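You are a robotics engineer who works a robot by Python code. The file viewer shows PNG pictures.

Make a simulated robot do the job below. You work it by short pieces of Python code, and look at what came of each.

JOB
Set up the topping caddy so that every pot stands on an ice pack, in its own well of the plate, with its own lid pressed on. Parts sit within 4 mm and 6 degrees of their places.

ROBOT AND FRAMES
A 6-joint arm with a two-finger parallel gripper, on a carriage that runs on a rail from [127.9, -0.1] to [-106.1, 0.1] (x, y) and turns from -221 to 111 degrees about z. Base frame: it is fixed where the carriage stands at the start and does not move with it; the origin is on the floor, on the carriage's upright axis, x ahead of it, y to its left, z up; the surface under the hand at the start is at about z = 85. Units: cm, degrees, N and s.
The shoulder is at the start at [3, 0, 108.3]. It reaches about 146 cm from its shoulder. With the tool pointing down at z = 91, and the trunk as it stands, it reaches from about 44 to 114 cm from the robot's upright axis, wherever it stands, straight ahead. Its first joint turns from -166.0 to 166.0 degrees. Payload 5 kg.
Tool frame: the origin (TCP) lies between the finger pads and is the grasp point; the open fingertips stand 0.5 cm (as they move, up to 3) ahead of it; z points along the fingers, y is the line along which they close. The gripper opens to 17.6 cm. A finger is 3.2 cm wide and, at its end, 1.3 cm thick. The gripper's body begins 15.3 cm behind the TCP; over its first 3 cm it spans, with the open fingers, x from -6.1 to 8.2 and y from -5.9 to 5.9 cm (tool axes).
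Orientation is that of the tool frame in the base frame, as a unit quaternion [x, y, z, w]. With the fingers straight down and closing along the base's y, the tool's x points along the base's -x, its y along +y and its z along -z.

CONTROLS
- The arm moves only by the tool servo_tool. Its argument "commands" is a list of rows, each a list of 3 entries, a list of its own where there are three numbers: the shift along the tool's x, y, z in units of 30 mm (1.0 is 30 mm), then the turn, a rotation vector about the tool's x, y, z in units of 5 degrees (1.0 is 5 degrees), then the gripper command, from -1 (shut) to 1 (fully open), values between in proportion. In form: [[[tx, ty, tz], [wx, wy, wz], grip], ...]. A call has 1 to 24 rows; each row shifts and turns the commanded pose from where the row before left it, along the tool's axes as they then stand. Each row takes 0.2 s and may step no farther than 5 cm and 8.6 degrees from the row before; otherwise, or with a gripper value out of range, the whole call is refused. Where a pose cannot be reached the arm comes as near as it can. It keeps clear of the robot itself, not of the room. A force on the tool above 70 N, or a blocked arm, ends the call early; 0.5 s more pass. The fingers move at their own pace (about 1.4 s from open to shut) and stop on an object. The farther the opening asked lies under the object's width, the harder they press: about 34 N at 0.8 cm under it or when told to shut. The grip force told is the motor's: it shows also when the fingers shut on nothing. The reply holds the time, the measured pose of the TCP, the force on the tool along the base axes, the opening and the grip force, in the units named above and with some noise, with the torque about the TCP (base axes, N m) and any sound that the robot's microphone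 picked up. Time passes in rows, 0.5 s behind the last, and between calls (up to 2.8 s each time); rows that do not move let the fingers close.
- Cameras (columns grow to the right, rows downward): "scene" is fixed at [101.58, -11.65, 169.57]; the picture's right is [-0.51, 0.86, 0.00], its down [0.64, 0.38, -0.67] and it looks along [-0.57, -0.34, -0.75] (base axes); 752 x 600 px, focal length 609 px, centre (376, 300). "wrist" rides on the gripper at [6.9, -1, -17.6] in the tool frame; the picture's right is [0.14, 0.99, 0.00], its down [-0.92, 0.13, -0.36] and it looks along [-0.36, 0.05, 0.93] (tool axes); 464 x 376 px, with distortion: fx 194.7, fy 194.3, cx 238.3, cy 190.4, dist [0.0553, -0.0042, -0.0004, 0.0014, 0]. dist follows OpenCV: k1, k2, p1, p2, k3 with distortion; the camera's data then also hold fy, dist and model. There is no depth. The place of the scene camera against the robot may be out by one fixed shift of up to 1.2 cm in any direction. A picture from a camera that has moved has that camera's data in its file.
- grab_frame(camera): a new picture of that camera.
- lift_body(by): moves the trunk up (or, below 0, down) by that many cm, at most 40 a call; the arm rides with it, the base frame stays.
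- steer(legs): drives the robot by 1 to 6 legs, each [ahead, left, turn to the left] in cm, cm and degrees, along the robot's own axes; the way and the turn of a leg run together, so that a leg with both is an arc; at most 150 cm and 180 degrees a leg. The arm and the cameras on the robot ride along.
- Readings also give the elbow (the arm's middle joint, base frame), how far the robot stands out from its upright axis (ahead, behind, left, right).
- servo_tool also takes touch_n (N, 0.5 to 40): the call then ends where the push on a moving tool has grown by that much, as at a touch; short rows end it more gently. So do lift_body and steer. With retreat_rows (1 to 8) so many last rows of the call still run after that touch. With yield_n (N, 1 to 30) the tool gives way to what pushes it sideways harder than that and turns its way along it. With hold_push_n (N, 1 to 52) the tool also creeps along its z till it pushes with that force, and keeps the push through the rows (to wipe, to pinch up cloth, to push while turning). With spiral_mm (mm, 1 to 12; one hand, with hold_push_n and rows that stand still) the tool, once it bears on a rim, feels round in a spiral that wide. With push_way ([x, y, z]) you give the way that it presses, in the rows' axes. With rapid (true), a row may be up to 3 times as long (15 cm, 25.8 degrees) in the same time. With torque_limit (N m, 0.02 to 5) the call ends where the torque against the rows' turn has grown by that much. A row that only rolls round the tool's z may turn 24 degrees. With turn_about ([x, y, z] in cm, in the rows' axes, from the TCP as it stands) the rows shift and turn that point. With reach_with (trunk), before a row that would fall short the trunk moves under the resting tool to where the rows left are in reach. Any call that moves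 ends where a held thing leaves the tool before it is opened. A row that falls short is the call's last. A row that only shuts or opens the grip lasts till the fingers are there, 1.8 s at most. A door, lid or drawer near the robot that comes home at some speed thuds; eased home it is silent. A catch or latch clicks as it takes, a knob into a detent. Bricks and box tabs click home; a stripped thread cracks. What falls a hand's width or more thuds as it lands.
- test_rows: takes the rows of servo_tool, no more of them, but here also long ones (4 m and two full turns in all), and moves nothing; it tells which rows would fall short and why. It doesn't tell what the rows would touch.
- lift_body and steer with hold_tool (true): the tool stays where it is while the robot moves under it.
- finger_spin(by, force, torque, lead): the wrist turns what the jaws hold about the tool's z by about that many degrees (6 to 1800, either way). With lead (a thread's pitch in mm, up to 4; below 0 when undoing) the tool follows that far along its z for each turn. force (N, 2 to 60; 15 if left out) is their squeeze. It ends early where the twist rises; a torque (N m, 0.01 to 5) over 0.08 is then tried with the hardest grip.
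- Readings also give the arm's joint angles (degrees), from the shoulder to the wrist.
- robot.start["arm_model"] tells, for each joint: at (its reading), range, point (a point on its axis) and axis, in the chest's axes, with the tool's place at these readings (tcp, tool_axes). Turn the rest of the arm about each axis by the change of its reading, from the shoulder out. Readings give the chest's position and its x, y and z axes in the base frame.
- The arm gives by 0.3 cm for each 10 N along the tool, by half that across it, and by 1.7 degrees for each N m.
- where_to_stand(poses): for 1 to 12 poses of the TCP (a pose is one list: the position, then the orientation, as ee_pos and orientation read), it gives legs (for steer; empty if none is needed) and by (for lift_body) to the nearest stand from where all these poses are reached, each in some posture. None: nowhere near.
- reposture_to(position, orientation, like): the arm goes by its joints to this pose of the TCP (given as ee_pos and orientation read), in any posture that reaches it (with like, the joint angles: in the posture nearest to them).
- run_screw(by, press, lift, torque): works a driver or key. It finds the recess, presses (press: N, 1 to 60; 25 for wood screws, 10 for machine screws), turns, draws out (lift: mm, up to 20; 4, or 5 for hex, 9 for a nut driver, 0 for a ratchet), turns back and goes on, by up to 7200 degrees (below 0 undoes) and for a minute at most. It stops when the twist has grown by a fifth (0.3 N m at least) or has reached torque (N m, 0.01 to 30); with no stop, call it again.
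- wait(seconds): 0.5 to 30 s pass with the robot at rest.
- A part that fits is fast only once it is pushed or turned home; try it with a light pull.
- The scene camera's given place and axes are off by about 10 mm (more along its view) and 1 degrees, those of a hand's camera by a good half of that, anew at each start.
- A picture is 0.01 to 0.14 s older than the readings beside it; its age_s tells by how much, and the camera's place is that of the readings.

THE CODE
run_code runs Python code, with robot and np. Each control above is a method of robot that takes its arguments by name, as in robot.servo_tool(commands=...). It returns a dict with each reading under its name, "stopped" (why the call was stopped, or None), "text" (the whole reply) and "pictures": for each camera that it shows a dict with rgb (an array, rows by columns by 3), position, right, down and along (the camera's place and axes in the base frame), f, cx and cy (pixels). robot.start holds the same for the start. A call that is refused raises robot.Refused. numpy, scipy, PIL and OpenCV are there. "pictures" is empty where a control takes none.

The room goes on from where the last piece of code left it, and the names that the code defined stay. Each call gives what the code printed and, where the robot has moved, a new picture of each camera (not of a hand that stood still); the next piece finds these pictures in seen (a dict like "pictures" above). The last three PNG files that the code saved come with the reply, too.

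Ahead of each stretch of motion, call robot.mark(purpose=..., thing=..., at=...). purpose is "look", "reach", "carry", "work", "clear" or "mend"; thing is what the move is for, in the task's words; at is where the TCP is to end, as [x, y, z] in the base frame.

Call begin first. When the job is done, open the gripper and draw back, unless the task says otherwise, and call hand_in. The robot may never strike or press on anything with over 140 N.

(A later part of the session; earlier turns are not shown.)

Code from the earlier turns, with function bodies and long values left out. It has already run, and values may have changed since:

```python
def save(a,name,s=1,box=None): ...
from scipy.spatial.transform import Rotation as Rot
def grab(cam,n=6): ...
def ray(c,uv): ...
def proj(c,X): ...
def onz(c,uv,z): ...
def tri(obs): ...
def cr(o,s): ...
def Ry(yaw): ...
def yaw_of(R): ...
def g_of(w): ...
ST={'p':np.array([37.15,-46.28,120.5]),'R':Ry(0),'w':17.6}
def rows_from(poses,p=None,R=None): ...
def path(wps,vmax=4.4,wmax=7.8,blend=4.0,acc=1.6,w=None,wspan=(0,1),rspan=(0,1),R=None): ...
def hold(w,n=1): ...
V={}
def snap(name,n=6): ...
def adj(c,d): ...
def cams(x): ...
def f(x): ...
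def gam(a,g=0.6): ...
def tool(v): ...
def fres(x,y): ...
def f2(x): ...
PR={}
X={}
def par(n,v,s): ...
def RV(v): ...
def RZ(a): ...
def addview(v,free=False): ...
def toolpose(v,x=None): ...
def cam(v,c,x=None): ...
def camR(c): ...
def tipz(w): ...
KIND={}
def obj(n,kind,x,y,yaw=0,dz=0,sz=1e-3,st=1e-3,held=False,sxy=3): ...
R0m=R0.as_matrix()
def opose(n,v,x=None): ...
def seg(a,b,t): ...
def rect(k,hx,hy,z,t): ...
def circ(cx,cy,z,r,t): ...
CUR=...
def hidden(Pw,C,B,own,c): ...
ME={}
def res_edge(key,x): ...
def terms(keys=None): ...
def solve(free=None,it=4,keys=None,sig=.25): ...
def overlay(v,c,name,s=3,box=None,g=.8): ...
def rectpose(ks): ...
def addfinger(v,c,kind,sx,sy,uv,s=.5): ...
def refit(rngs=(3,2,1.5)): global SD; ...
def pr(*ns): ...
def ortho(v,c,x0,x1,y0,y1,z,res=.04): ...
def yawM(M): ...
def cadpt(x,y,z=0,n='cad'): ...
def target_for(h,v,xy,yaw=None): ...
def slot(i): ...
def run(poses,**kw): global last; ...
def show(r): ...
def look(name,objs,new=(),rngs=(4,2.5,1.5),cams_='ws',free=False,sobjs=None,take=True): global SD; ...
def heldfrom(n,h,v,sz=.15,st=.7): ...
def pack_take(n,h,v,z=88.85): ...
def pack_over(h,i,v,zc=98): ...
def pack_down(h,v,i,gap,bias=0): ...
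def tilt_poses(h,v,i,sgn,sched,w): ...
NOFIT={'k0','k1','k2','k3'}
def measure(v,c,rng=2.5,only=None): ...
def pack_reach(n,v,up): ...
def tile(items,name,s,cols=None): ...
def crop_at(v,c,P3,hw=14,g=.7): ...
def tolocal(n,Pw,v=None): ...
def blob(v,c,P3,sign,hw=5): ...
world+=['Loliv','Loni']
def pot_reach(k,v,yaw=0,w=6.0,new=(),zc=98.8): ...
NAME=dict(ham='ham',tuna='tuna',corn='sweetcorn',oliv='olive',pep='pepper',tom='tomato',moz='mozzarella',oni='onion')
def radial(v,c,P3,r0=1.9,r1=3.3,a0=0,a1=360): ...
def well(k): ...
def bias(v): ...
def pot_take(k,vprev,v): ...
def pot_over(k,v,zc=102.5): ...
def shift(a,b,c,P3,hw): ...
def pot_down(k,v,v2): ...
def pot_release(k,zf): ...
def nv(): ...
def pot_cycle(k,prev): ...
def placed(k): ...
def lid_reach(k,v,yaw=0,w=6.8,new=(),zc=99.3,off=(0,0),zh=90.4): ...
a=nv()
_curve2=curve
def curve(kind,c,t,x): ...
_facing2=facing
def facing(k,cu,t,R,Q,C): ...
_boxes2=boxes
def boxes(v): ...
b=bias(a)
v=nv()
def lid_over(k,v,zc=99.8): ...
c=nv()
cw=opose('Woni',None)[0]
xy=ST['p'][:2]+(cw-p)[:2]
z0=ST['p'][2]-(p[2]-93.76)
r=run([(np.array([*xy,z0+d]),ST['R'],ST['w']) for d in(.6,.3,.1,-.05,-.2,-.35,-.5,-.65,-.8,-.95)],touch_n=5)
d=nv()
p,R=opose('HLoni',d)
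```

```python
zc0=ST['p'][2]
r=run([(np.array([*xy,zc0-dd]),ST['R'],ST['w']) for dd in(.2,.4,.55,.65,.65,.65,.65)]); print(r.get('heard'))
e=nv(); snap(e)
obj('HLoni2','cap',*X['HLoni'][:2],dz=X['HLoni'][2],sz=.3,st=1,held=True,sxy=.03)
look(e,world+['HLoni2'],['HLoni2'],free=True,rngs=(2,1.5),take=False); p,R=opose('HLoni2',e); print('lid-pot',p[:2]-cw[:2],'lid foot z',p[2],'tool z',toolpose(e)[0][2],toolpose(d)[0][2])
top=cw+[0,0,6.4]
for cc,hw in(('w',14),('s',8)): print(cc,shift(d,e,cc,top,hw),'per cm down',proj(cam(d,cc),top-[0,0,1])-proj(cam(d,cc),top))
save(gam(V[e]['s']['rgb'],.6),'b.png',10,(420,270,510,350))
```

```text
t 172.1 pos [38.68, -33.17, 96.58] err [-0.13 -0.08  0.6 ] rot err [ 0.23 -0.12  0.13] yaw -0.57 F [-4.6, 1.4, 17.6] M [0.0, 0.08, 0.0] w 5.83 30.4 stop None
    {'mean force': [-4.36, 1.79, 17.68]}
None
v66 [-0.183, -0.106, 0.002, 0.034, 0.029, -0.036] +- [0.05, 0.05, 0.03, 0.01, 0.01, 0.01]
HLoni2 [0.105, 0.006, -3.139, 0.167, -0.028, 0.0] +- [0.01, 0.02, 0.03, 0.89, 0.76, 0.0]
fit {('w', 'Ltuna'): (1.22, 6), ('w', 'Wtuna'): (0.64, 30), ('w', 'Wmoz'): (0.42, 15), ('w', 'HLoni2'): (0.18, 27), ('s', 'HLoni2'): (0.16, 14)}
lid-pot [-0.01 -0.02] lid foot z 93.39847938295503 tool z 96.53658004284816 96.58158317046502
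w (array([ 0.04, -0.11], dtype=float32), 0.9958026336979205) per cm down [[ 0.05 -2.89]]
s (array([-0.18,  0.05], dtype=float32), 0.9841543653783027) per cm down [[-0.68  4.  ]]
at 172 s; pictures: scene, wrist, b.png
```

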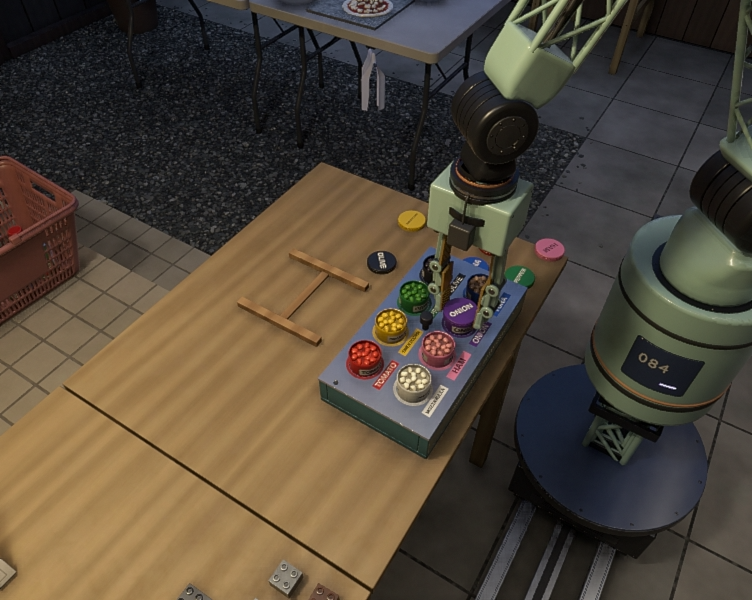

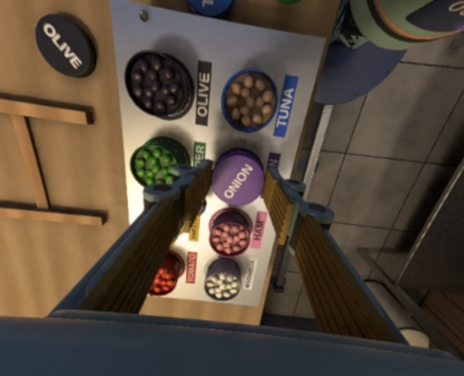

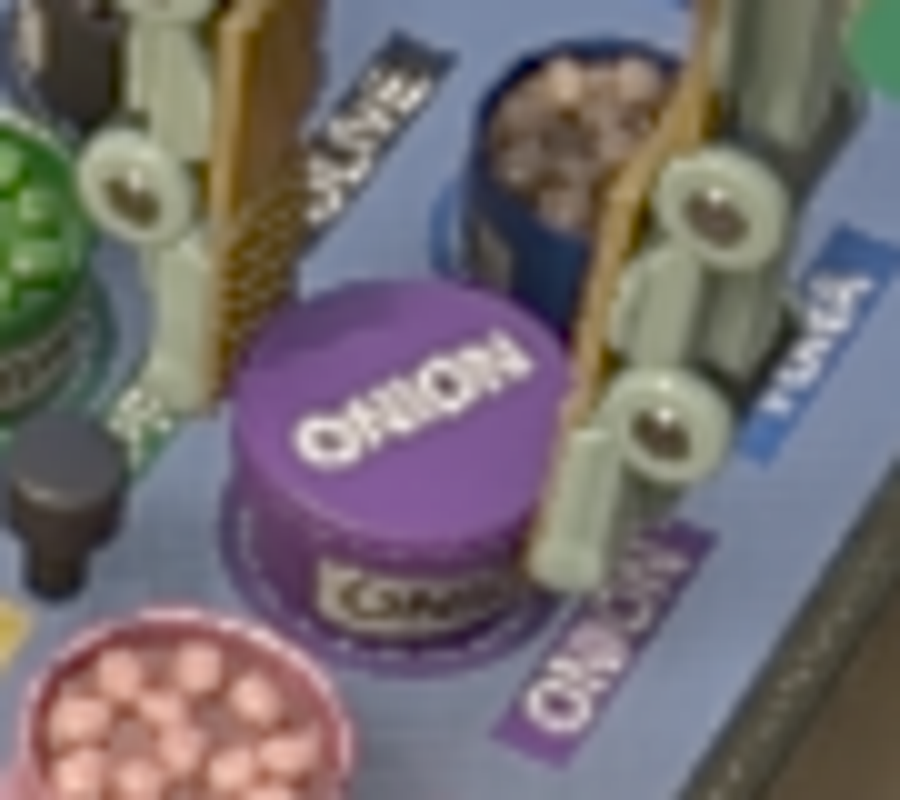

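```python
r=run([(np.array([*xy,zc0+dd]),ST['R'],ST['w']) for dd in(-.25,.1,.4,.4,.4)]); print(r.get('heard'))
f_=nv(); snap(f_)
lab=cw+[1.9,1.6,4.2]
print('label',shift(e,f_,'s',lab,5),'lid',shift(e,f_,'s',top,8))
tile([gam(V[k]['s']['rgb'],.6)[295:345,435:490] for k in(e,f_)],'b.png',11)
```

```text
t 173.5 pos [38.66, -33.15, 97.02] err [-0.15 -0.06 -0.01] rot err [ 0.23 -0.23  0.13] yaw -0.57 F [0.7, 0.7, -0.6] M [-0.03, -0.04, -0.03] w 5.83 30.7 stop None
    {'mean force': [0.33, 0.22, -0.73]}
None
Traceback (most recent call last):
  File "code57", line 5, in <module>
    print('label',shift(e,f_,'s',lab,5),'lid',shift(e,f_,'s',top,8))
                  ~~~~~^^^^^^^^^^^^^^^^
  File "code42", line 6, in shift
    M=np.eye(2,3,dtype=np.float32); cc,M=cv2.findTransformECC(A.mean(2).astype(np.float32),B.mean(2).astype(np.float32),M,cv2.MOTION_TRANSLATION,(3,100,1e-6),None,1); return M[:,2].copy(),cc
                                         ~~~~~~~~~~~~~~~~~~~~^^^^^^^^^^^^^^^^^^^^^^^^^^^^^^^^^^^^^^^^^^^^^^^^^^^^^^^^^^^^^^^^^^^^^^^^^^^^^^^^^^^^^^^^^^^^^^^^^^^^^^^^
cv2.error: OpenCV(4.12.0) /io/opencv/modules/video/src/ecc.cpp:589: error: (-7:Iterations do not converge) The algorithm stopped before its convergence. The correlation is going to be minimized. Images may be uncorrelated or non-overlapped in function 'findTransformECC'
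at 174 s; pictures: scene, wrist
```

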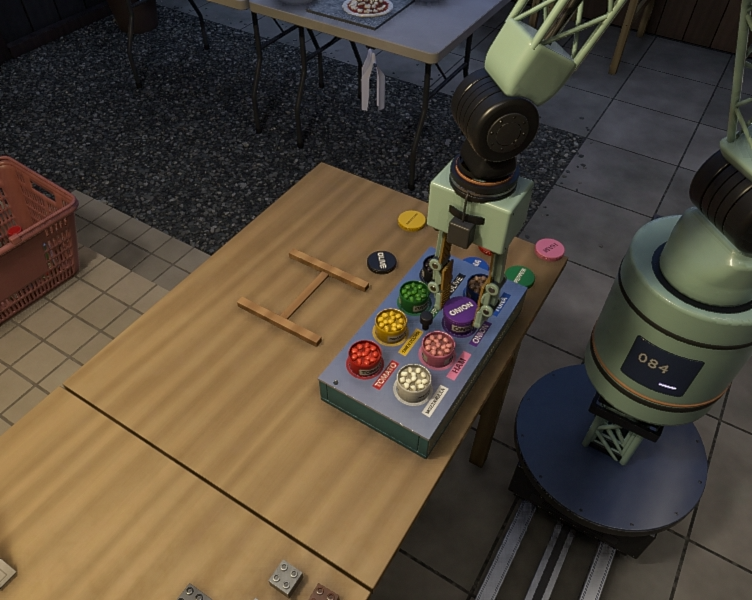

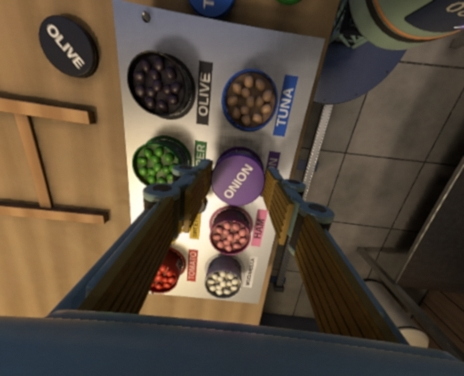

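```python
tile([gam(V[k]['s']['rgb'],.6)[295:345,435:490] for k in(e,f_)],'b.png',11)
for k in(e,f_): print(k,V[k]['s']['rgb'][322:339,456:464,1].mean(1).round(0))
```

```text
66 [50. 48. 31. 30. 20. 35. 66. 54. 44. 38. 69. 32. 14. 41. 37. 49. 77.]
67 [44. 31. 28. 28. 48. 76. 59. 47. 46. 71. 27.  7. 13. 39. 37. 48. 77.]
at 174 s; pictures: b.png
```

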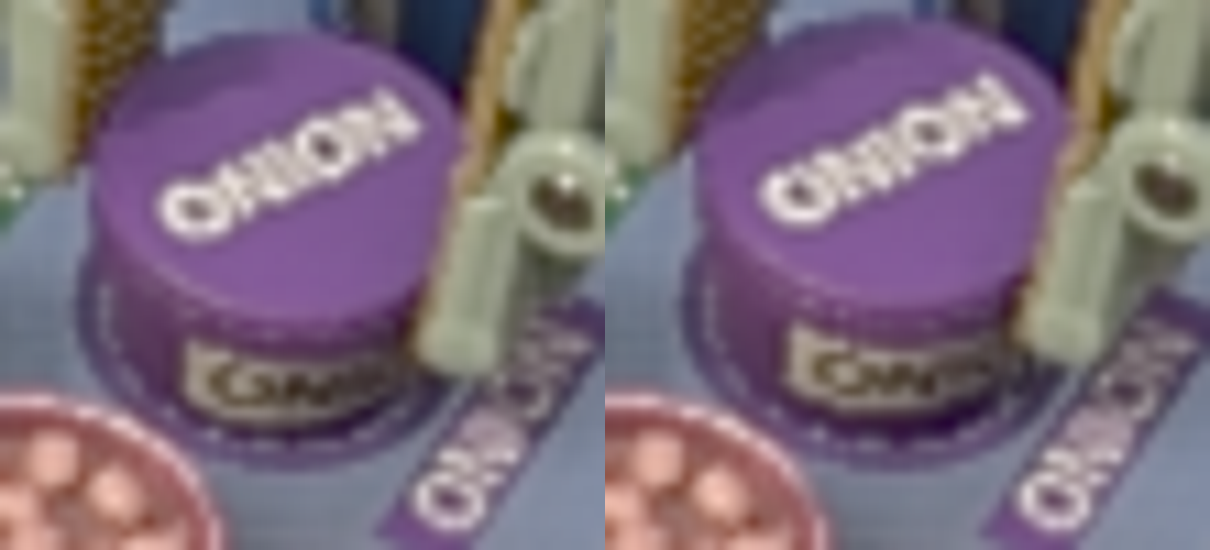

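```python
run([(np.array([*xy,zc0+.15]),ST['R'],ST['w']),(np.array([*xy,zc0-.06]),ST['R'],ST['w']),(np.array([*xy,zc0-.06]),ST['R'],ST['w'])])
def lid_release(k):
    robot.mark(purpose='clear',thing=NAME[k]+' lid',at=[*ST['p'][:2],99.3]); run(hold(6.6,1))
    q=X['W'+k]; obj('On'+k,'cap',q[0],q[1],dz=8.4,sz=.1,st=.5,sxy=.08); world.append('On'+k); NOFIT.add('W'+k)
def lid_take(k,vprev,v):
    n='L'+k+'b'; q=X[n].copy(); b=bias(vprev); xy=q[:2]-b[:2]; zf=88.1-b[2]
    r=run([(np.array([*xy,z]),ST['R'],ST['w']) for z in(89.9,89.2,88.6,zf+.15,zf)],touch_n=5); assert not r['stopped']
    world.remove(n); cn='C'+k+'c'; obj(cn,'cap',q[0],q[1],dz=-.12); look(v,world+[cn],[cn],rngs=(2,1.5,1.2))
    ks=[a for a in ME if a[0]==v and a[2]==cn and a[1]=='w']; assert ks and np.abs(X[cn]-q)[:2].max()<.3 and all(np.median(np.abs(res_edge(a,X)))<.8 for a in ks)
    r=run(hold(4.8,2)); assert 5.65<r['grip_width']<6.05
    h='HL'+k; heldfrom(cn,h,v,sz=.06,st=.5); X[h][1]=0; PR[h][0][1]=0; PR[h][1][1]=.05
def lid_press(k,v,v2):
    h='HL'+k; p,R=opose(h,v); cw=opose('W'+k,None)[0]; assert np.linalg.norm((cw-p)[:2])<.45
    xy=ST['p'][:2]+.9*(cw-p)[:2]; z0=ST['p'][2]-(p[2]-93.76)
    robot.mark(purpose='work',thing=NAME[k]+' lid',at=[*xy,z0-.38])
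    r=run([(np.array([*xy,z0+d]),ST['R'],ST['w']) for d in(.55,.25,0,-.2,-.35,-.5,-.65,-.8,-.95,-1.1,-1.2)],touch_n=12)
    look(v2,world+[h],free=bool(r['stopped']),cams_='w',rngs=(2,1.5)); p,R=opose(h,v2); print('lid-pot',p[:2]-cw[:2],'lid foot z',p[2],'HEARD',r.get('heard'))
    return r
def lid_cycle(k,prev,**kw):
    a,b,c,d=nv(),nv(),nv(),nv()
    lid_reach(k,a,new=['On'+prev],**kw); lid_take(k,a,b); lid_over(k,c); r=lid_press(k,c,d)
    save(gam(V[d]['s']['rgb'],.7),'b.png',4,(310,220,550,450)); return r
lid_release('oni'); r=lid_cycle('oliv','oni')
```

```text
t 174.4 pos [38.77, -33.14, 96.64] err [-0.04 -0.05  0.07] rot err [ 0.23 -0.23  0.13] yaw -0.57 F [-0.3, -1.0, 0.5] M [0.05, -0.01, 0.01] w 5.83 30.3 stop None
t 175.1 pos [38.82, -33.05, 96.5] err [ 0.01  0.04 -0.07] rot err [ 0.23 -0.12  0.13] yaw -0.57 F [-0.6, 0.2, -0.7] M [0.0, -0.02, 0.0] w 6.63 0.1 stop None
    {'mean force': [-0.5, -0.09, 0.45]}
t 177.6 pos [28.07, -54.88, 90.43] err [-0.05 -0.07  0.03] rot err [ 0.11 -0.11  0.46] yaw 0.46 F [0.2, -0.3, 1.1] M [0.01, -0.03, 0.02] w 6.72 0.0 stop None
v68 [0.065, -0.022, -0.007, -0.051, -0.032, -0.022] +- [0.08, 0.06, 0.04, 0.01, 0.01, 0.02]
Lolivb [28.211, -54.81, -0.0, 0.0, 0.0, -0.0] +- [0.02, 0.02, 0.0, 0.0, 0.0, 0.0]
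Ononi [38.843, -33.145, 8.388, 0.088, -0.033, -0.0] +- [0.06, 0.04, 0.07, 0.48, 0.46, 0.0]
fit {('w', 'Lcorn'): (0.36, 22), ('w', 'Woliv'): (0.48, 10), ('w', 'Lolivb'): (0.25, 36), ('s', 'Ononi'): (0.16, 22), ('s', 'Lolivb'): (0.21, 14)}
moved by [ 0.09 -0.  ] bias [-0.08 -0.05 -0.03]
t 179.2 pos [28.38, -54.81, 88.12] err [ 0.09 -0.05 -0.01] rot err [ 0.   -0.11  0.46] yaw 0.46 F [-0.3, 0.0, 0.6] M [-0.01, 0.02, 0.01] w 6.72 0.1 stop None
v69 [-0.021, -0.032, -0.006, -0.014, -0.021, -0.061] +- [0.08, 0.06, 0.05, 0.01, 0.01, 0.02]
Colivc [28.094, -54.763, -0.12, -0.0, -0.0, -0.0] +- [0.02, 0.02, 0.0, 0.0, 0.0, 0.0]
fit {('w', 'Lcorn'): (0.43, 16), ('w', 'Woliv'): (0.73, 10), ('w', 'Colivc'): (0.31, 35), ('s', 'Colivc'): (0.29, 14)}
t 179.9 pos [28.38, -54.81, 88.11] err [ 0.09 -0.05 -0.02] rot err [ 0.   -0.11  0.46] yaw 0.46 F [-0.5, 0.4, 0.0] M [0.01, -0.05, -0.02] w 5.8 29.3 stop None
    {'mean force': [0.16, 0.22, 0.22]}
t 182.2 pos [31.01, -41.77, 97.79] err [-0.05 -0.06 -0.08] rot err [ 0.23 -0.12  0.47] yaw -0.23 F [0.2, 0.4, 1.5] M [0.0, -0.05, 0.0] w 5.8 29.4 stop None
v70 [0.093, -0.06, 0.214, -0.002, -0.045, -0.101] +- [0.07, 0.05, 0.03, 0.01, 0.01, 0.01]
HLoliv [-0.229, 0.009, -3.158, 0.084, -0.265, 0.0] +- [0.02, 0.02, 0.03, 0.48, 0.46, 0.0]
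fit {('w', 'Lcorn'): (0.36, 14), ('w', 'Ltom'): (0.54, 12), ('w', 'Wham'): (0.68, 4), ('w', 'Wtuna'): (0.43, 11), ('w', 'HLoliv'): (0.16, 25), ('s', 'HLoliv'): (0.2, 12)}
lid-pot [-0.08 -0.02] lid foot z 94.57605789141158
t 184.6 pos [31.11, -41.85, 96.53] err [-0.03 -0.16  0.  ] rot err [ 0.11 -0.12  0.47] yaw -0.23 F [-0.5, -0.2, 1.7] M [0.01, -0.01, 0.02] w 5.8 29.6 stop stopped in row 10: the force on the tool changed by as much as was asked; the commanded pose now lies on the row's line, as far along as the tool got
    {'heard': 'snap'}
v71 [0.075, -0.046, -0.075, -0.04, -0.034, 0.064] +- [0.07, 0.05, 0.03, 0.01, 0.01, 0.01]
fit {('w', 'Ltom'): (0.68, 12), ('w', 'Wham'): (0.72, 3)}
lid-pot [-0.06 -0.07] lid foot z 93.40641249208278 HEARD snap
at 185 s; pictures: scene, wrist, b.png
```

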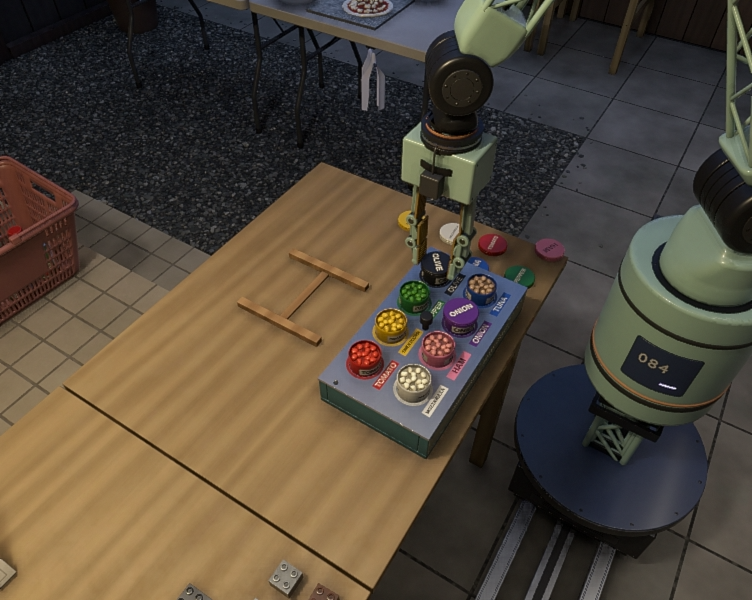

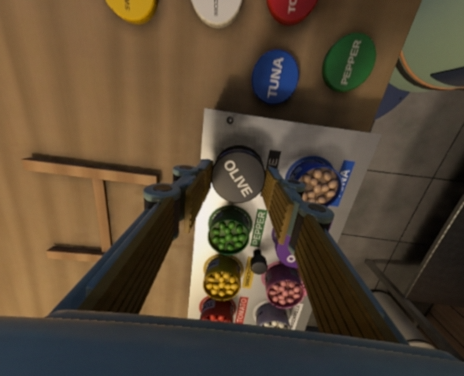

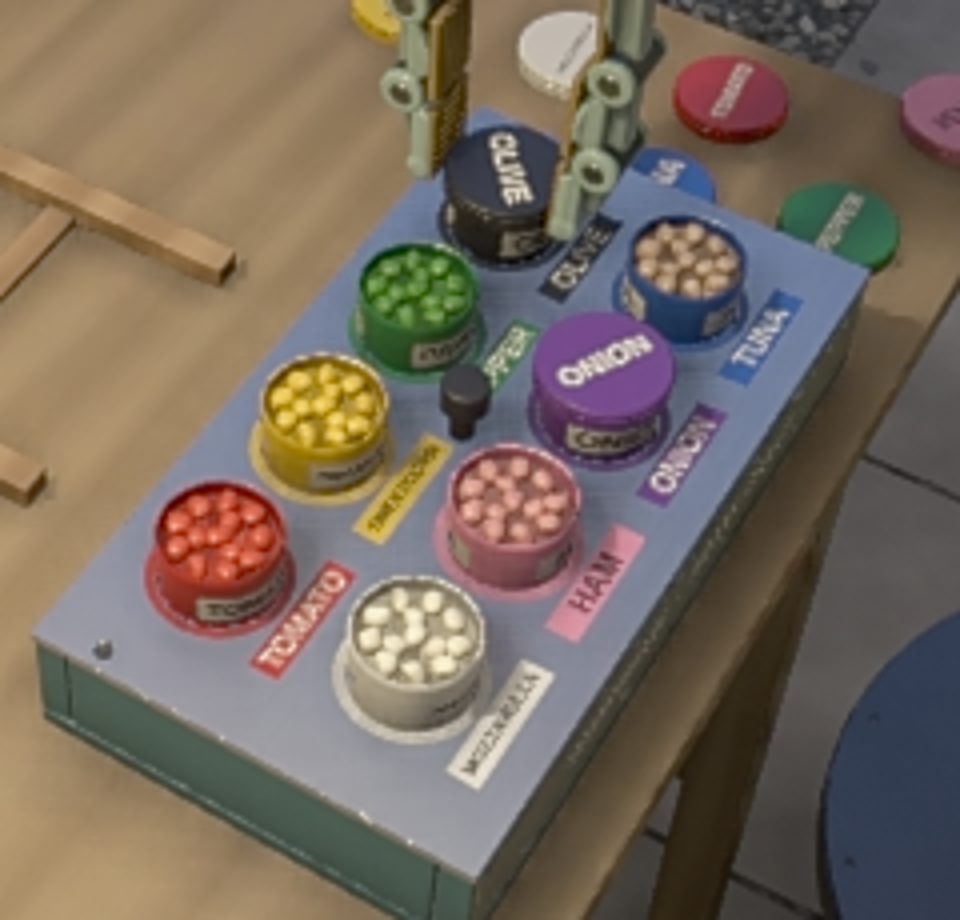

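```python
def lid_reach(k,v,yaw=0,w=6.8,new=(),zc=99.3,off=(0,0),zh=90.4,pre=None):
    n='L'+k; q=X[n].copy(); xy=q[:2]+off; robot.mark(purpose='reach',thing=NAME[k]+' lid',at=[*xy,88.1])
    ps=path(([[*ST['p'][:2],zc]] if pre is None else pre)+[[*xy,zc],[*xy,zh]],R=Ry(yaw),rspan=(.12,.85),w=w,wspan=(.12,.5),blend=3.5)
    t=robot.test_rows(commands=rows_from(ps))['text']; assert t=='every row is in reach',t
    run(ps); world.remove(n); obj(n+'b','cap',q[0],q[1],dz=-.12); world.append(n+'b')
    look(v,world,[n+'b']+list(new),rngs=(2.5,1.5,1.2)); print('moved by',X[n+'b'][:2]-q[:2],'bias',bias(v))
    ks=[a for a in ME if a[0]==v and a[2]==n+'b' and a[1]=='w']; assert ks and np.abs(X[n+'b']-q)[:2].max()<.3 and all(np.median(np.abs(res_edge(a,X)))<.8 for a in ks)
lid_release('oliv'); r=lid_cycle('corn','oliv')
```

```text
t 185.1 pos [31.11, -41.85, 96.53] err [-0.03 -0.16  0.  ] rot err [ 0.23 -0.23 -0.1 ] yaw -0.80 F [-0.2, -0.5, 0.6] M [-0.03, 0.01, -0.05] w 6.58 0.6 stop None
    {'mean force': [-0.3, 0.25, -0.15]}
t 187.6 pos [13.99, -56.12, 90.44] err [-0.02 -0.15  0.04] rot err [ 0.34 -0.23 -0.  ] yaw 0.00 F [-0.2, 0.8, 0.9] M [-0.01, 0.04, -0.03] w 6.74 0.1 stop None
v72 [0.157, -0.119, -0.006, 0.014, -0.093, 0.024] +- [0.07, 0.1, 0.06, 0.02, 0.02, 0.03]
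Lcornb [13.958, -56.001, -0.12, -0.0, -0.0, -0.0] +- [0.03, 0.02, 0.0, 0.0, 0.0, 0.0]
Onoliv [30.903, -41.753, 8.412, -0.009, -0.057, -0.0] +- [0.06, 0.04, 0.07, 0.48, 0.46, 0.0]
fit {('w', 'Lcornb'): (0.22, 29), ('s', 'Onoliv'): (0.17, 20), ('s', 'Lcornb'): (0.24, 14)}
moved by [-0.05 -0.03] bias [ 0.02 -0.15  0.04]
t 189.1 pos [14.14, -56.04, 88.04] err [ 0.2  -0.18 -0.02] rot err [ 0.34 -0.23 -0.  ] yaw 0.00 F [-0.2, 0.1, 0.0] M [0.06, -0.03, 0.01] w 6.74 0.1 stop None
v73 [0.048, -0.065, -0.023, -0.012, -0.068, -0.011] +- [0.08, 0.1, 0.06, 0.02, 0.02, 0.03]
Ccornc [13.958, -56.014, -0.12, -0.0, -0.0, -0.0] +- [0.03, 0.03, 0.0, 0.0, 0.0, 0.0]
fit {('w', 'Ltuna'): (0.36, 14), ('w', 'Ccornc'): (0.24, 23), ('s', 'Ccornc'): (0.19, 12)}
t 190.1 pos [13.91, -55.88, 87.97] err [-0.03 -0.02 -0.09] rot err [ 0.23 -0.23 -0.  ] yaw 0.00 F [0.0, 0.7, 1.4] M [-0.02, 0.01, -0.01] w 5.83 32.7 stop None
    {'mean force': [0.14, -0.01, 0.87]}
t 193.4 pos [46.63, -41.96, 98.06] err [ 0.12 -0.03  0.2 ] rot err [-0.   -0.34  0.13] yaw -0.57 F [-1.1, -0.5, 0.3] M [-0.01, -0.07, 0.01] w 5.83 32.5 stop None
v74 [0.123, -0.099, 0.036, 0.005, -0.021, 0.048] +- [0.08, 0.07, 0.04, 0.01, 0.01, 0.02]
HLcorn [-0.037, 0.021, -3.169, 0.093, -0.118, -0.0] +- [0.02, 0.02, 0.03, 0.49, 0.47, 0.0]
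fit {('w', 'Wham'): (0.44, 11), ('w', 'Wtuna'): (0.58, 8), ('w', 'Wpep'): (0.63, 34), ('w', 'Onoliv'): (0.45, 11), ('w', 'HLcorn'): (0.18, 19), ('s', 'HLcorn'): (0.22, 14)}
lid-pot [-0.    0.03] lid foot z 94.79316445693165
t 195.8 pos [46.52, -42.07, 96.61] err [ 0.01 -0.11  0.  ] rot err [ 0.11 -0.23  0.13] yaw -0.57 F [0.2, 0.2, 0.5] M [0.04, 0.02, 0.01] w 5.83 32.4 stop stopped in row 9: the force on the tool changed by as much as was asked; the commanded pose now lies on the row's line, as far along as the tool got
    {'heard': 'snap'}
v75 [0.169, -0.045, -0.082, -0.026, 0.039, 0.004] +- [0.09, 0.07, 0.04, 0.01, 0.01, 0.02]
fit {('w', 'Wham'): (0.43, 12), ('w', 'Wtuna'): (0.52, 7), ('w', 'Wpep'): (0.76, 36), ('w', 'Onoliv'): (0.59, 8)}
lid-pot [-0.07 -0.02] lid foot z 93.42367092920081 HEARD snap
at 196 s; pictures: scene, wrist, b.png
```

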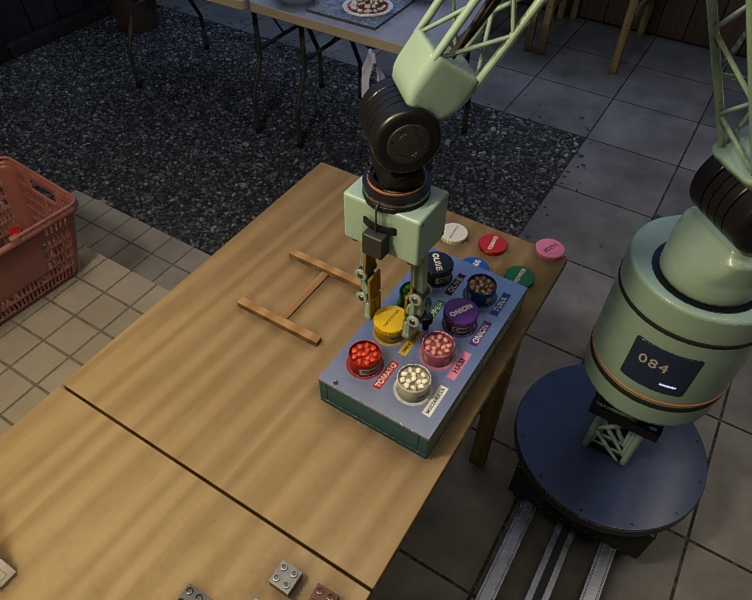

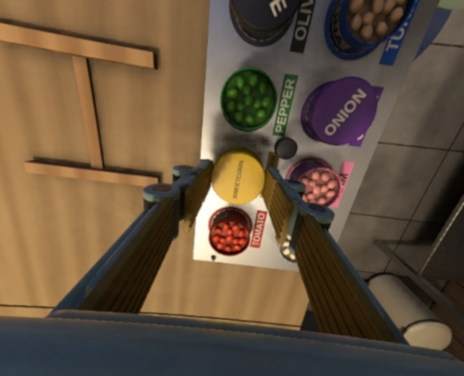

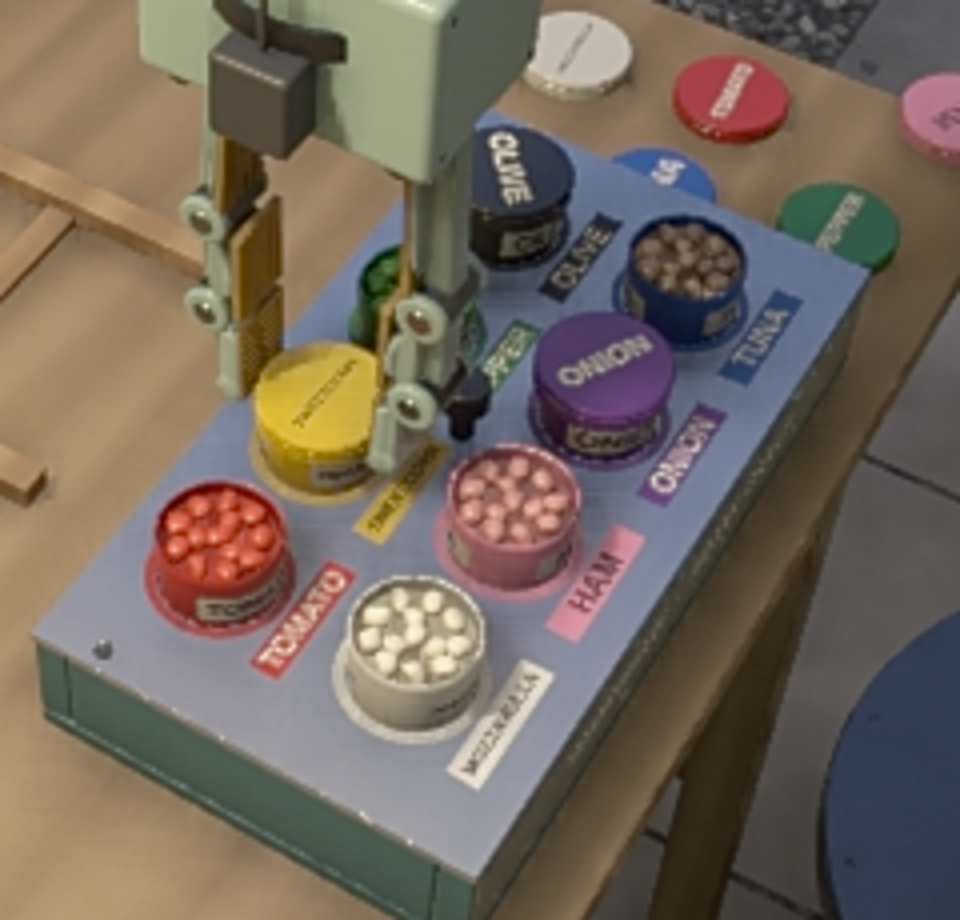

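```python
lid_release('corn'); r=lid_cycle('moz','corn',w=6.6)
```

```text
t 196.6 pos [46.52, -42.06, 96.61] err [ 0.01 -0.1   0.  ] rot err [ 0.11 -0.23  0.13] yaw -0.57 F [0.4, 0.2, 0.7] M [0.01, 0.02, -0.04] w 6.64 0.0 stop None
    {'mean force': [-0.06, -0.14, 0.18]}
t 199.3 pos [12.85, -46.85, 90.22] err [-0.08 -0.21 -0.18] rot err [ 0.23 -0.11 -0.  ] yaw 0.00 F [0.0, -0.1, 0.0] M [0.03, 0.0, -0.01] w 6.64 0.1 stop None
v76 [0.116, 0.127, -0.054, -0.06, 0.017, -0.014] +- [0.08, 0.09, 0.07, 0.02, 0.02, 0.02]
Lmozb [12.914, -46.588, -0.12, -0.0, -0.0, -0.0] +- [0.03, 0.02, 0.0, 0.0, 0.0, 0.0]
Oncorn [46.483, -41.966, 8.457, 0.064, -0.001, -0.0] +- [0.05, 0.04, 0.07, 0.48, 0.46, 0.0]
fit {('w', 'Lpep'): (0.36, 17), ('w', 'Lmozb'): (0.15, 28), ('s', 'Oncorn'): (0.1, 22), ('s', 'Lmozb'): (0.28, 16)}
moved by [-0.02  0.05] bias [-0.06 -0.06 -0.07]
t 200.7 pos [13.03, -46.64, 88.05] err [ 0.05 -0.11 -0.12] rot err [ 0.11  0.11 -0.  ] yaw 0.00 F [0.6, -0.7, -0.4] M [0.05, 0.05, 0.01] w 6.64 0.1 stop None
v77 [-0.04, 0.064, -0.072, -0.014, -0.038, -0.039] +- [0.08, 0.1, 0.07, 0.02, 0.02, 0.02]
Cmozc [12.909, -46.572, -0.12, -0.0, 0.0, -0.0] +- [0.02, 0.02, 0.0, 0.0, 0.0, 0.0]
fit {('w', 'Cmozc'): (0.15, 29), ('s', 'Cmozc'): (0.31, 14)}
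t 201.7 pos [13.02, -46.61, 88.07] err [ 0.04 -0.08 -0.1 ] rot err [ 0.11  0.11 -0.11] yaw -0.11 F [0.3, 0.2, -0.6] M [0.0, 0.03, -0.03] w 5.79 30.2 stop None
    {'mean force': [-0.2, -0.14, 0.05]}
t 205.4 pos [54.46, -33.1, 97.93] err [-0.01  0.09  0.03] rot err [ 0.23 -0.    0.01] yaw -0.69 F [0.3, -0.5, 0.7] M [0.02, -0.02, 0.0] w 5.79 30.1 stop None
v78 [-0.023, 0.08, -0.04, -0.065, -0.048, 0.004] +- [0.09, 0.08, 0.05, 0.01, 0.02, 0.02]
HLmoz [-0.017, 0.016, -3.211, 0.089, 0.12, -0.0] +- [0.02, 0.02, 0.03, 0.49, 0.47, 0.0]
fit {('w', 'Wham'): (0.87, 36), ('w', 'Ononi'): (0.6, 11), ('w', 'HLmoz'): (0.18, 24), ('s', 'HLmoz'): (0.29, 15)}
lid-pot [-0.09 -0.  ] lid foot z 94.69871412793258
t 207.8 pos [54.56, -33.22, 96.74] err [ 0.02 -0.04  0.  ] rot err [0.12 0.11 0.01] yaw -0.69 F [-0.6, 0.5, 0.6] M [0.0, 0.01, -0.02] w 5.79 29.2 stop stopped in row 10: the force on the tool changed by as much as was asked; the commanded pose now lies on the row's line, as far along as the tool got
    {'heard': 'snap'}
v79 [0.011, -0.057, -0.048, -0.006, 0.038, -0.032] +- [0.11, 0.1, 0.05, 0.01, 0.02, 0.02]
fit {('w', 'Wham'): (0.97, 36), ('w', 'Ononi'): (0.44, 9), ('w', 'Oncorn'): (0.37, 29)}
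lid-pot [0.04 0.02] lid foot z 93.41307775649129 HEARD snap
at 208 s; pictures: scene, wrist, b.png
```

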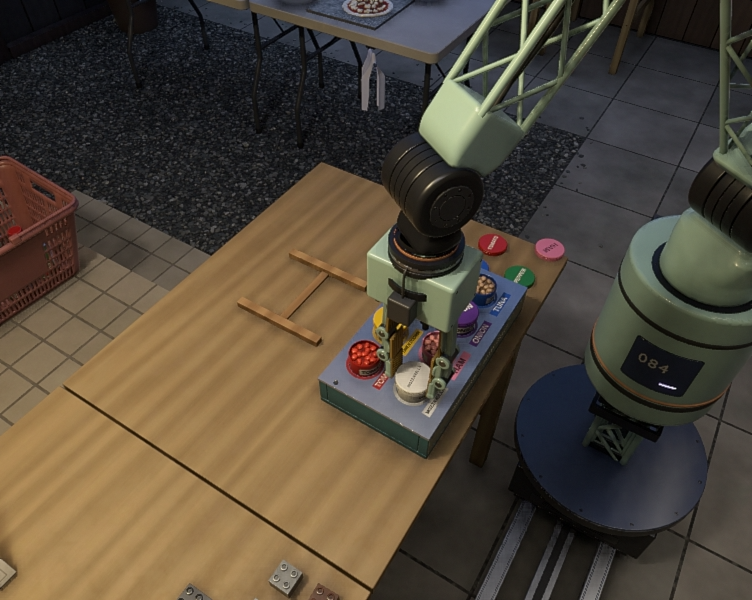

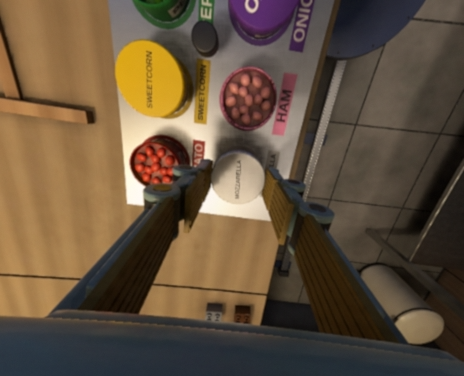

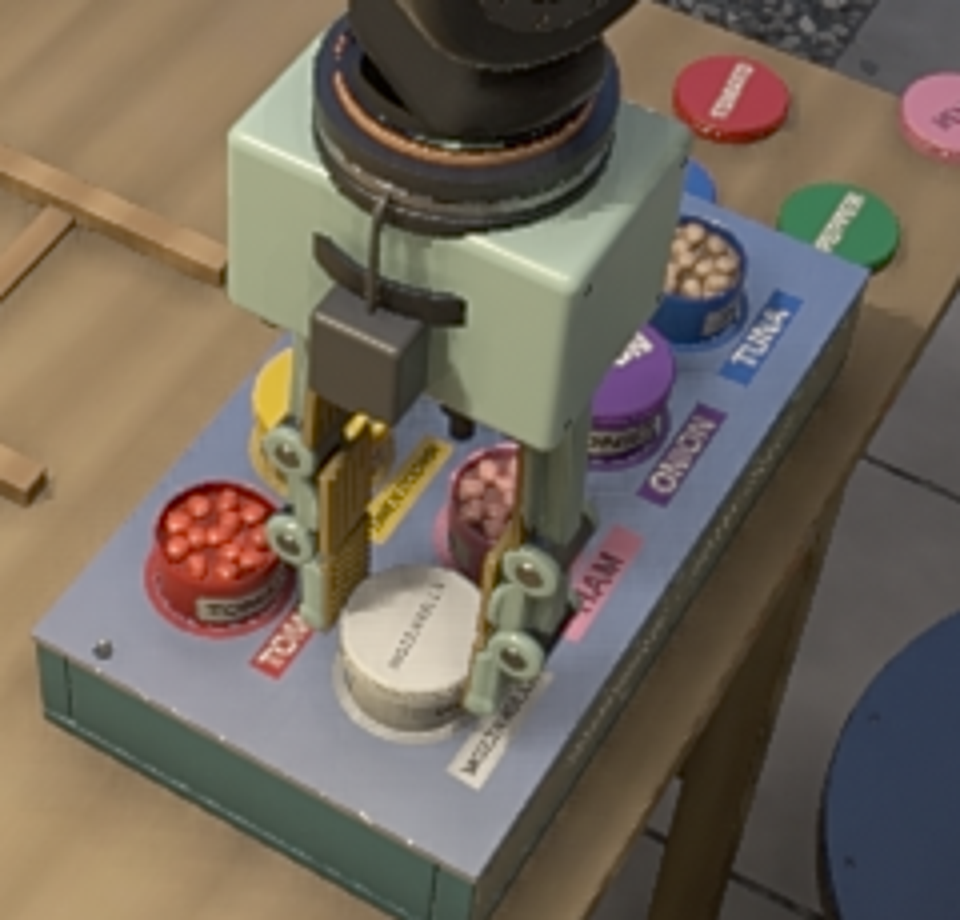

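```python
poses=[[*X['L'+k][:2],z,0,1,0,0] for k in('tom','pep','tuna','ham') for z in(88.0,)]+[[*X['W'+k][:2],96.4,0,1,0,0] for k in('tom','pep','tuna','ham')]
poses=[[float(a) for a in p] for p in poses]
print(robot.where_to_stand(poses=poses))
lid_release('moz'); r=run(path([ST['p']+[0,0,3.6]],acc=1.3))
```

```text
{'stopped': None, 'text': 'legs: [[-29.93, 0.02, 0.0]]\nby: 0.0', 'legs': [[-29.93, 0.02, 0.0]], 'by': 0.0, 'pictures': {}}
t 208.7 pos [54.56, -33.23, 96.75] err [ 0.02 -0.05  0.01] rot err [0.12 0.11 0.01] yaw -0.69 F [-0.4, 0.0, 0.1] M [0.02, 0.01, 0.02] w 6.6 0.0 stop None
    {'mean force': [-0.09, 0.04, 0.13]}
t 209.8 pos [54.45, -33.34, 100.21] err [-0.09 -0.16 -0.13] rot err [ 0.11 -0.    0.01] yaw -0.69 F [0.4, 0.0, -0.3] M [-0.01, 0.04, 0.02] w 6.6 0.0 stop None
at 210 s; pictures: scene, wrist
```

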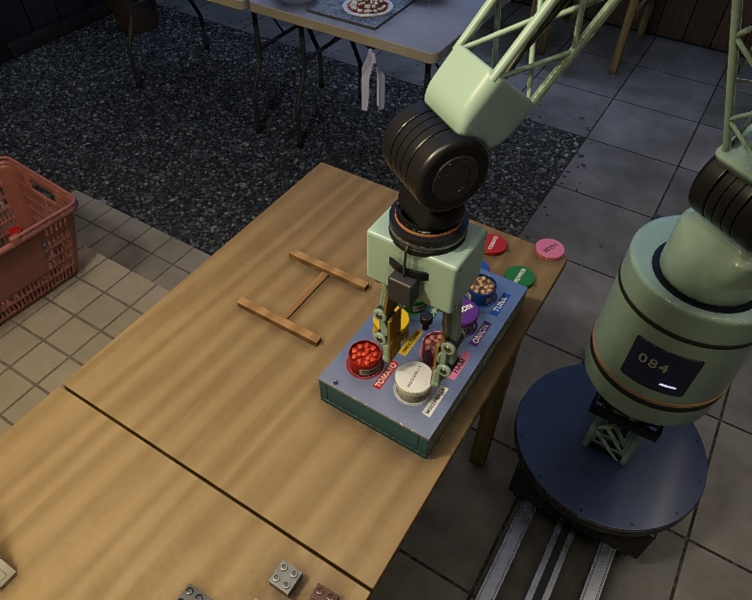

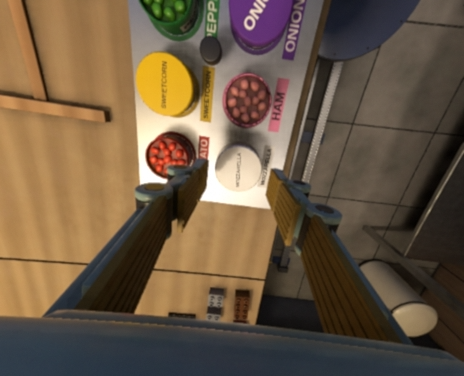

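```python
robot.mark(purpose='reach',thing='pepper lid',at=[17.5,-30.1,88.1])
r=robot.steer(legs=[[-34,0.02,0]]); last=r; print(r['text'])
ST['p']=np.array(r['ee_pos']); Rm=Rot.from_quat(r['orientation']); print(yaw_of(Rm),yaw_of(ST['R']))
a=nv(); snap(a); addview(a,True); PR['v'+a]=(np.zeros(6),np.array([.3,.3,1,.6,.6,.15])); V[a]['objs']=list(world)
for rg in(6,4,2.5,1.5):
    measure(a,'w',rg); SD.update(solve(['v'+a],it=2))
pr('v'+a); p,R=toolpose(a); print(p,yawM(R@R0m.T))
overlay(a,'w','a.png',3)
```

```text
t: 211.9
ee_pos: [20.41, -33.25, 100.12]
orientation: [0.008, 1.0, 0.002, 0.002]
wrist_force: [-1.3, -0.1, 0.0]
moment: [0.03, -0.21, -0.01]
grip_width: 6.6
grip_force: 0.0
joint angles: [32.9, 21.6, 0.0, 119.3, 0.4, 39.1, -32.6]
elbow: [-7.74, -15.33, 167.02]
trunk travel left (down, up): [-5.0, 30.0]
robot x, y, heading: [-34.17, -0.04, -0.2]
stands out: [185.0, 95.0, 32.9, 40.2]
chest position: [-34.11, 0.05, 108.17]
chest axes: [[1.0, -0.0016, 0.0006], [0.0016, 1.0, 0.0001], [-0.0006, -0.0001, 1.0]]
-0.9167129160008628 -0.7000000000000001
v80 [-0.068, 0.116, 0.097, 0.091, -0.044, 0.015] +- [0.17, 0.1, 0.05, 0.03, 0.04, 0.02]
[ 20.49 -33.3  100.11] -0.8197376810844395
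at 212 s; pictures: scene, wrist, a.png
```

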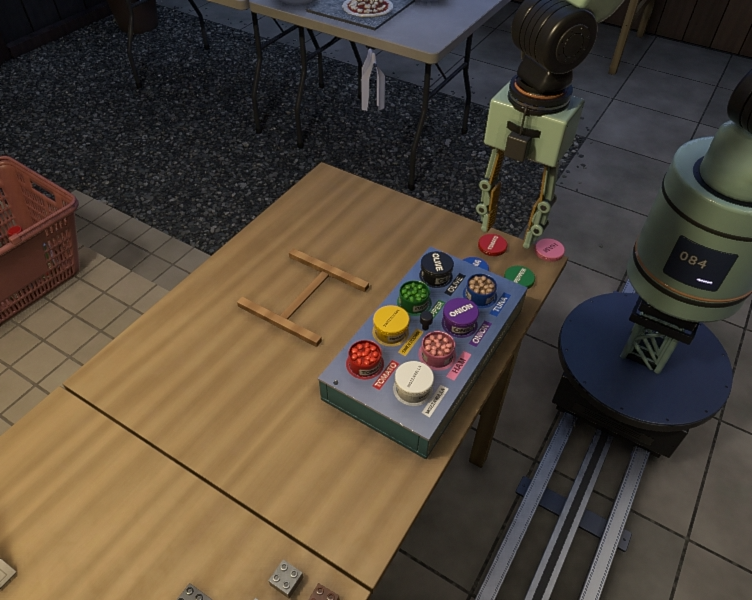

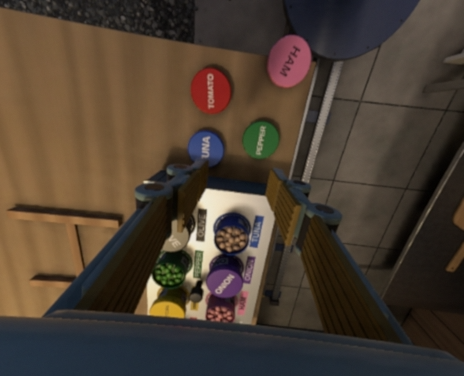

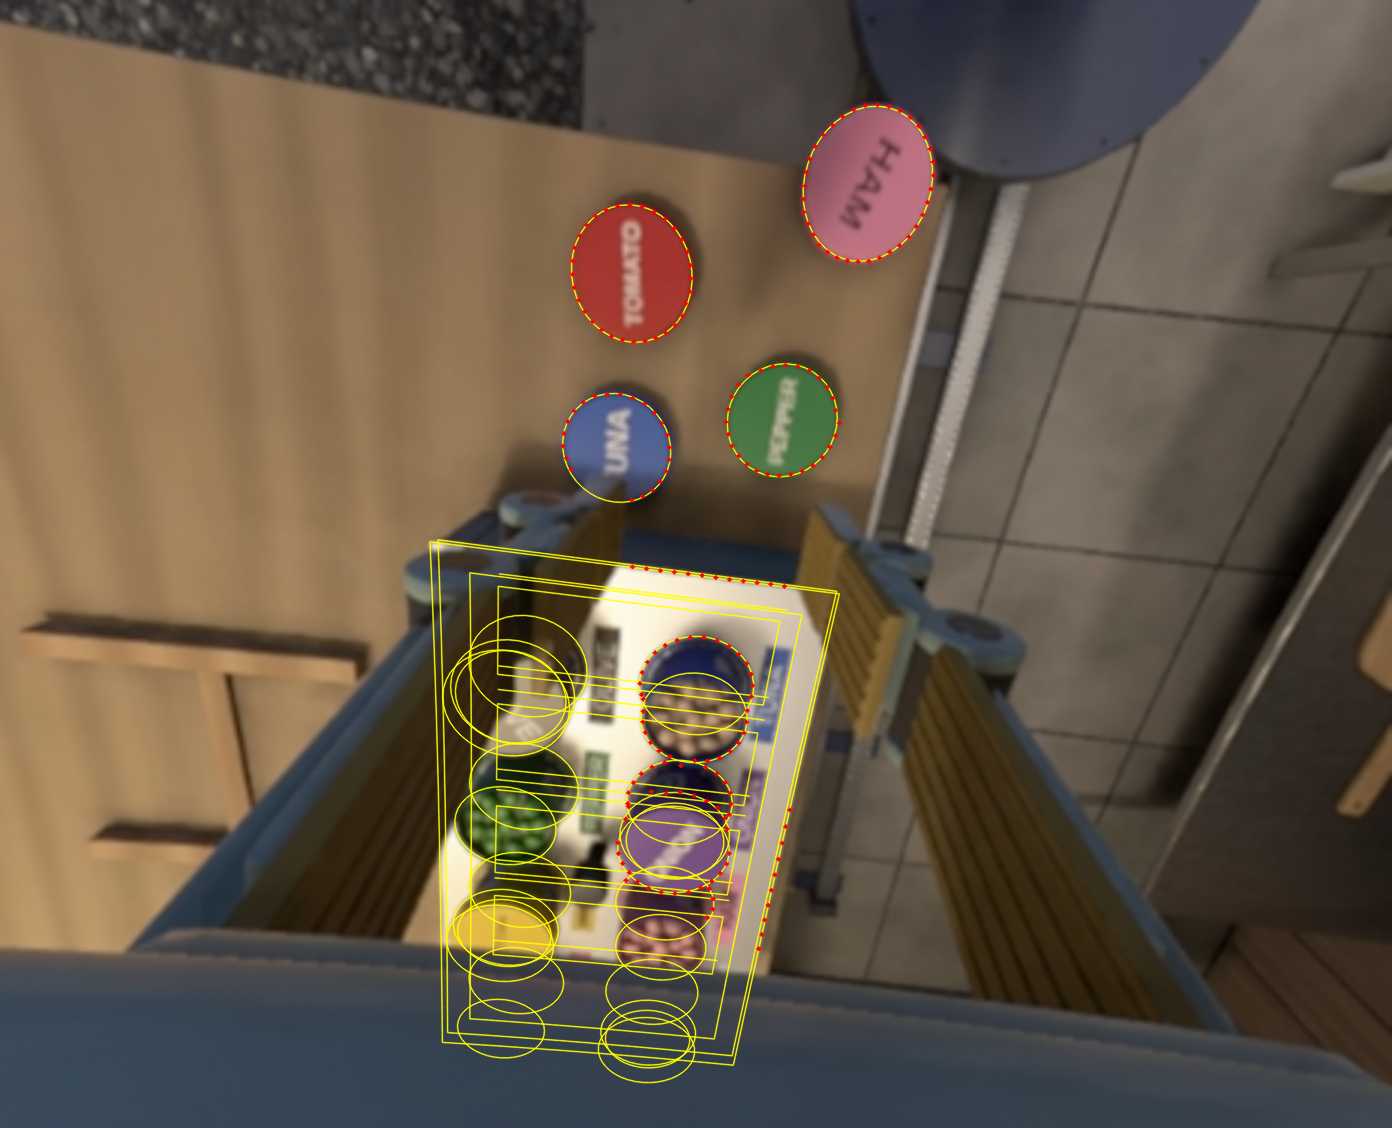

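```python
ST['p']=np.array([20.47,-33.29,100.12]); ST['R']=Ry(-.7)
a,b,c,d=nv(),nv(),nv(),nv()
lid_reach('pep',a,new=['Onmoz'],w=6.6,zc=95.5,pre=[]); lid_take('pep',a,b); lid_over('pep',c); r=lid_press('pep',c,d)
save(gam(V[d]['s']['rgb'],.7),'b.png',4,(310,220,580,450))
```

```text
t 213.4 pos [17.43, -29.98, 90.29] err [-0.06  0.08 -0.11] rot err [ 0.11  0.   -0.34] yaw -0.34 F [-0.5, 1.3, -0.2] M [-0.03, -0.04, 0.03] w 6.6 0.1 stop None
v81 [-0.018, 0.005, -0.15, 0.013, 0.022, -0.122] +- [0.09, 0.1, 0.04, 0.01, 0.01, 0.02]
Lpepb [17.456, -30.011, -0.12, 0.0, -0.0, -0.0] +- [0.03, 0.02, 0.0, 0.0, 0.0, 0.0]
Onmoz [54.456, -33.211, 8.401, -0.047, 0.043, -0.0] +- [0.05, 0.03, 0.08, 0.48, 0.46, 0.0]
fit {('w', 'Lpepb'): (0.25, 23), ('s', 'Onmoz'): (0.14, 27), ('s', 'Lpepb'): (0.2, 12)}
moved by [-0.03  0.05] bias [-0.01  0.05 -0.15]
t 215.0 pos [17.4, -30.08, 88.18] err [-0.07 -0.02 -0.07] rot err [ 0.11  0.   -0.34] yaw -0.34 F [-0.7, -0.5, -0.1] M [-0.03, 0.0, 0.01] w 6.6 0.0 stop None
v82 [-0.078, -0.001, -0.147, 0.005, 0.052, -0.054] +- [0.09, 0.09, 0.05, 0.01, 0.01, 0.01]
Cpepc [17.45, -29.987, -0.12, -0.0, -0.0, -0.0] +- [0.02, 0.02, 0.0, 0.0, 0.0, 0.0]
fit {('w', 'Cpepc'): (0.1, 21), ('s', 'Cpepc'): (0.09, 9)}
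t 215.9 pos [17.41, -30.08, 88.18] err [-0.06 -0.02 -0.07] rot err [ 0.11  0.   -0.34] yaw -0.34 F [0.9, -0.3, -0.1] M [-0.01, -0.01, -0.03] w 5.85 31.2 stop None
    {'mean force': [0.06, 0.19, -0.05]}
t 218.6 pos [38.67, -41.99, 98.02] err [-0.06 -0.07  0.01] rot err [ 0.11 -0.12  0.01] yaw -0.69 F [0.4, 0.5, 0.1] M [-0.04, -0.05, 0.01] w 5.85 31.4 stop None
v83 [0.063, 0.012, -0.127, -0.004, -0.085, 0.004] +- [0.08, 0.05, 0.03, 0.01, 0.01, 0.01]
HLpep [0.036, 0.024, -3.335, 0.04, -0.051, -0.0] +- [0.02, 0.02, 0.03, 0.48, 0.46, 0.0]
fit {('w', 'Ltuna'): (0.86, 13), ('w', 'HLpep'): (0.09, 20), ('s', 'HLpep'): (0.05, 15)}
lid-pot [-0.04 -0.06] lid foot z 94.68354067284692
t 221.1 pos [38.65, -41.87, 96.75] err [-0.12 -0.    0.  ] rot err [ 0.23 -0.    0.01] yaw -0.69 F [-1.0, -0.3, 0.3] M [-0.02, 0.0, -0.01] w 5.85 30.8 stop stopped in row 10: the force on the tool changed by as much as was asked; the commanded pose now lies on the row's line, as far along as the tool got
    {'heard': 'snap'}
v84 [-0.061, -0.104, -0.129, 0.036, -0.067, 0.029] +- [0.08, 0.05, 0.03, 0.01, 0.01, 0.01]
fit {('w', 'Ltuna'): (1.12, 11), ('w', 'HLpep'): (0.37, 27)}
lid-pot [-0.02  0.05] lid foot z 93.44571033586708 HEARD snap
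at 221 s; pictures: scene, wrist, b.png
```

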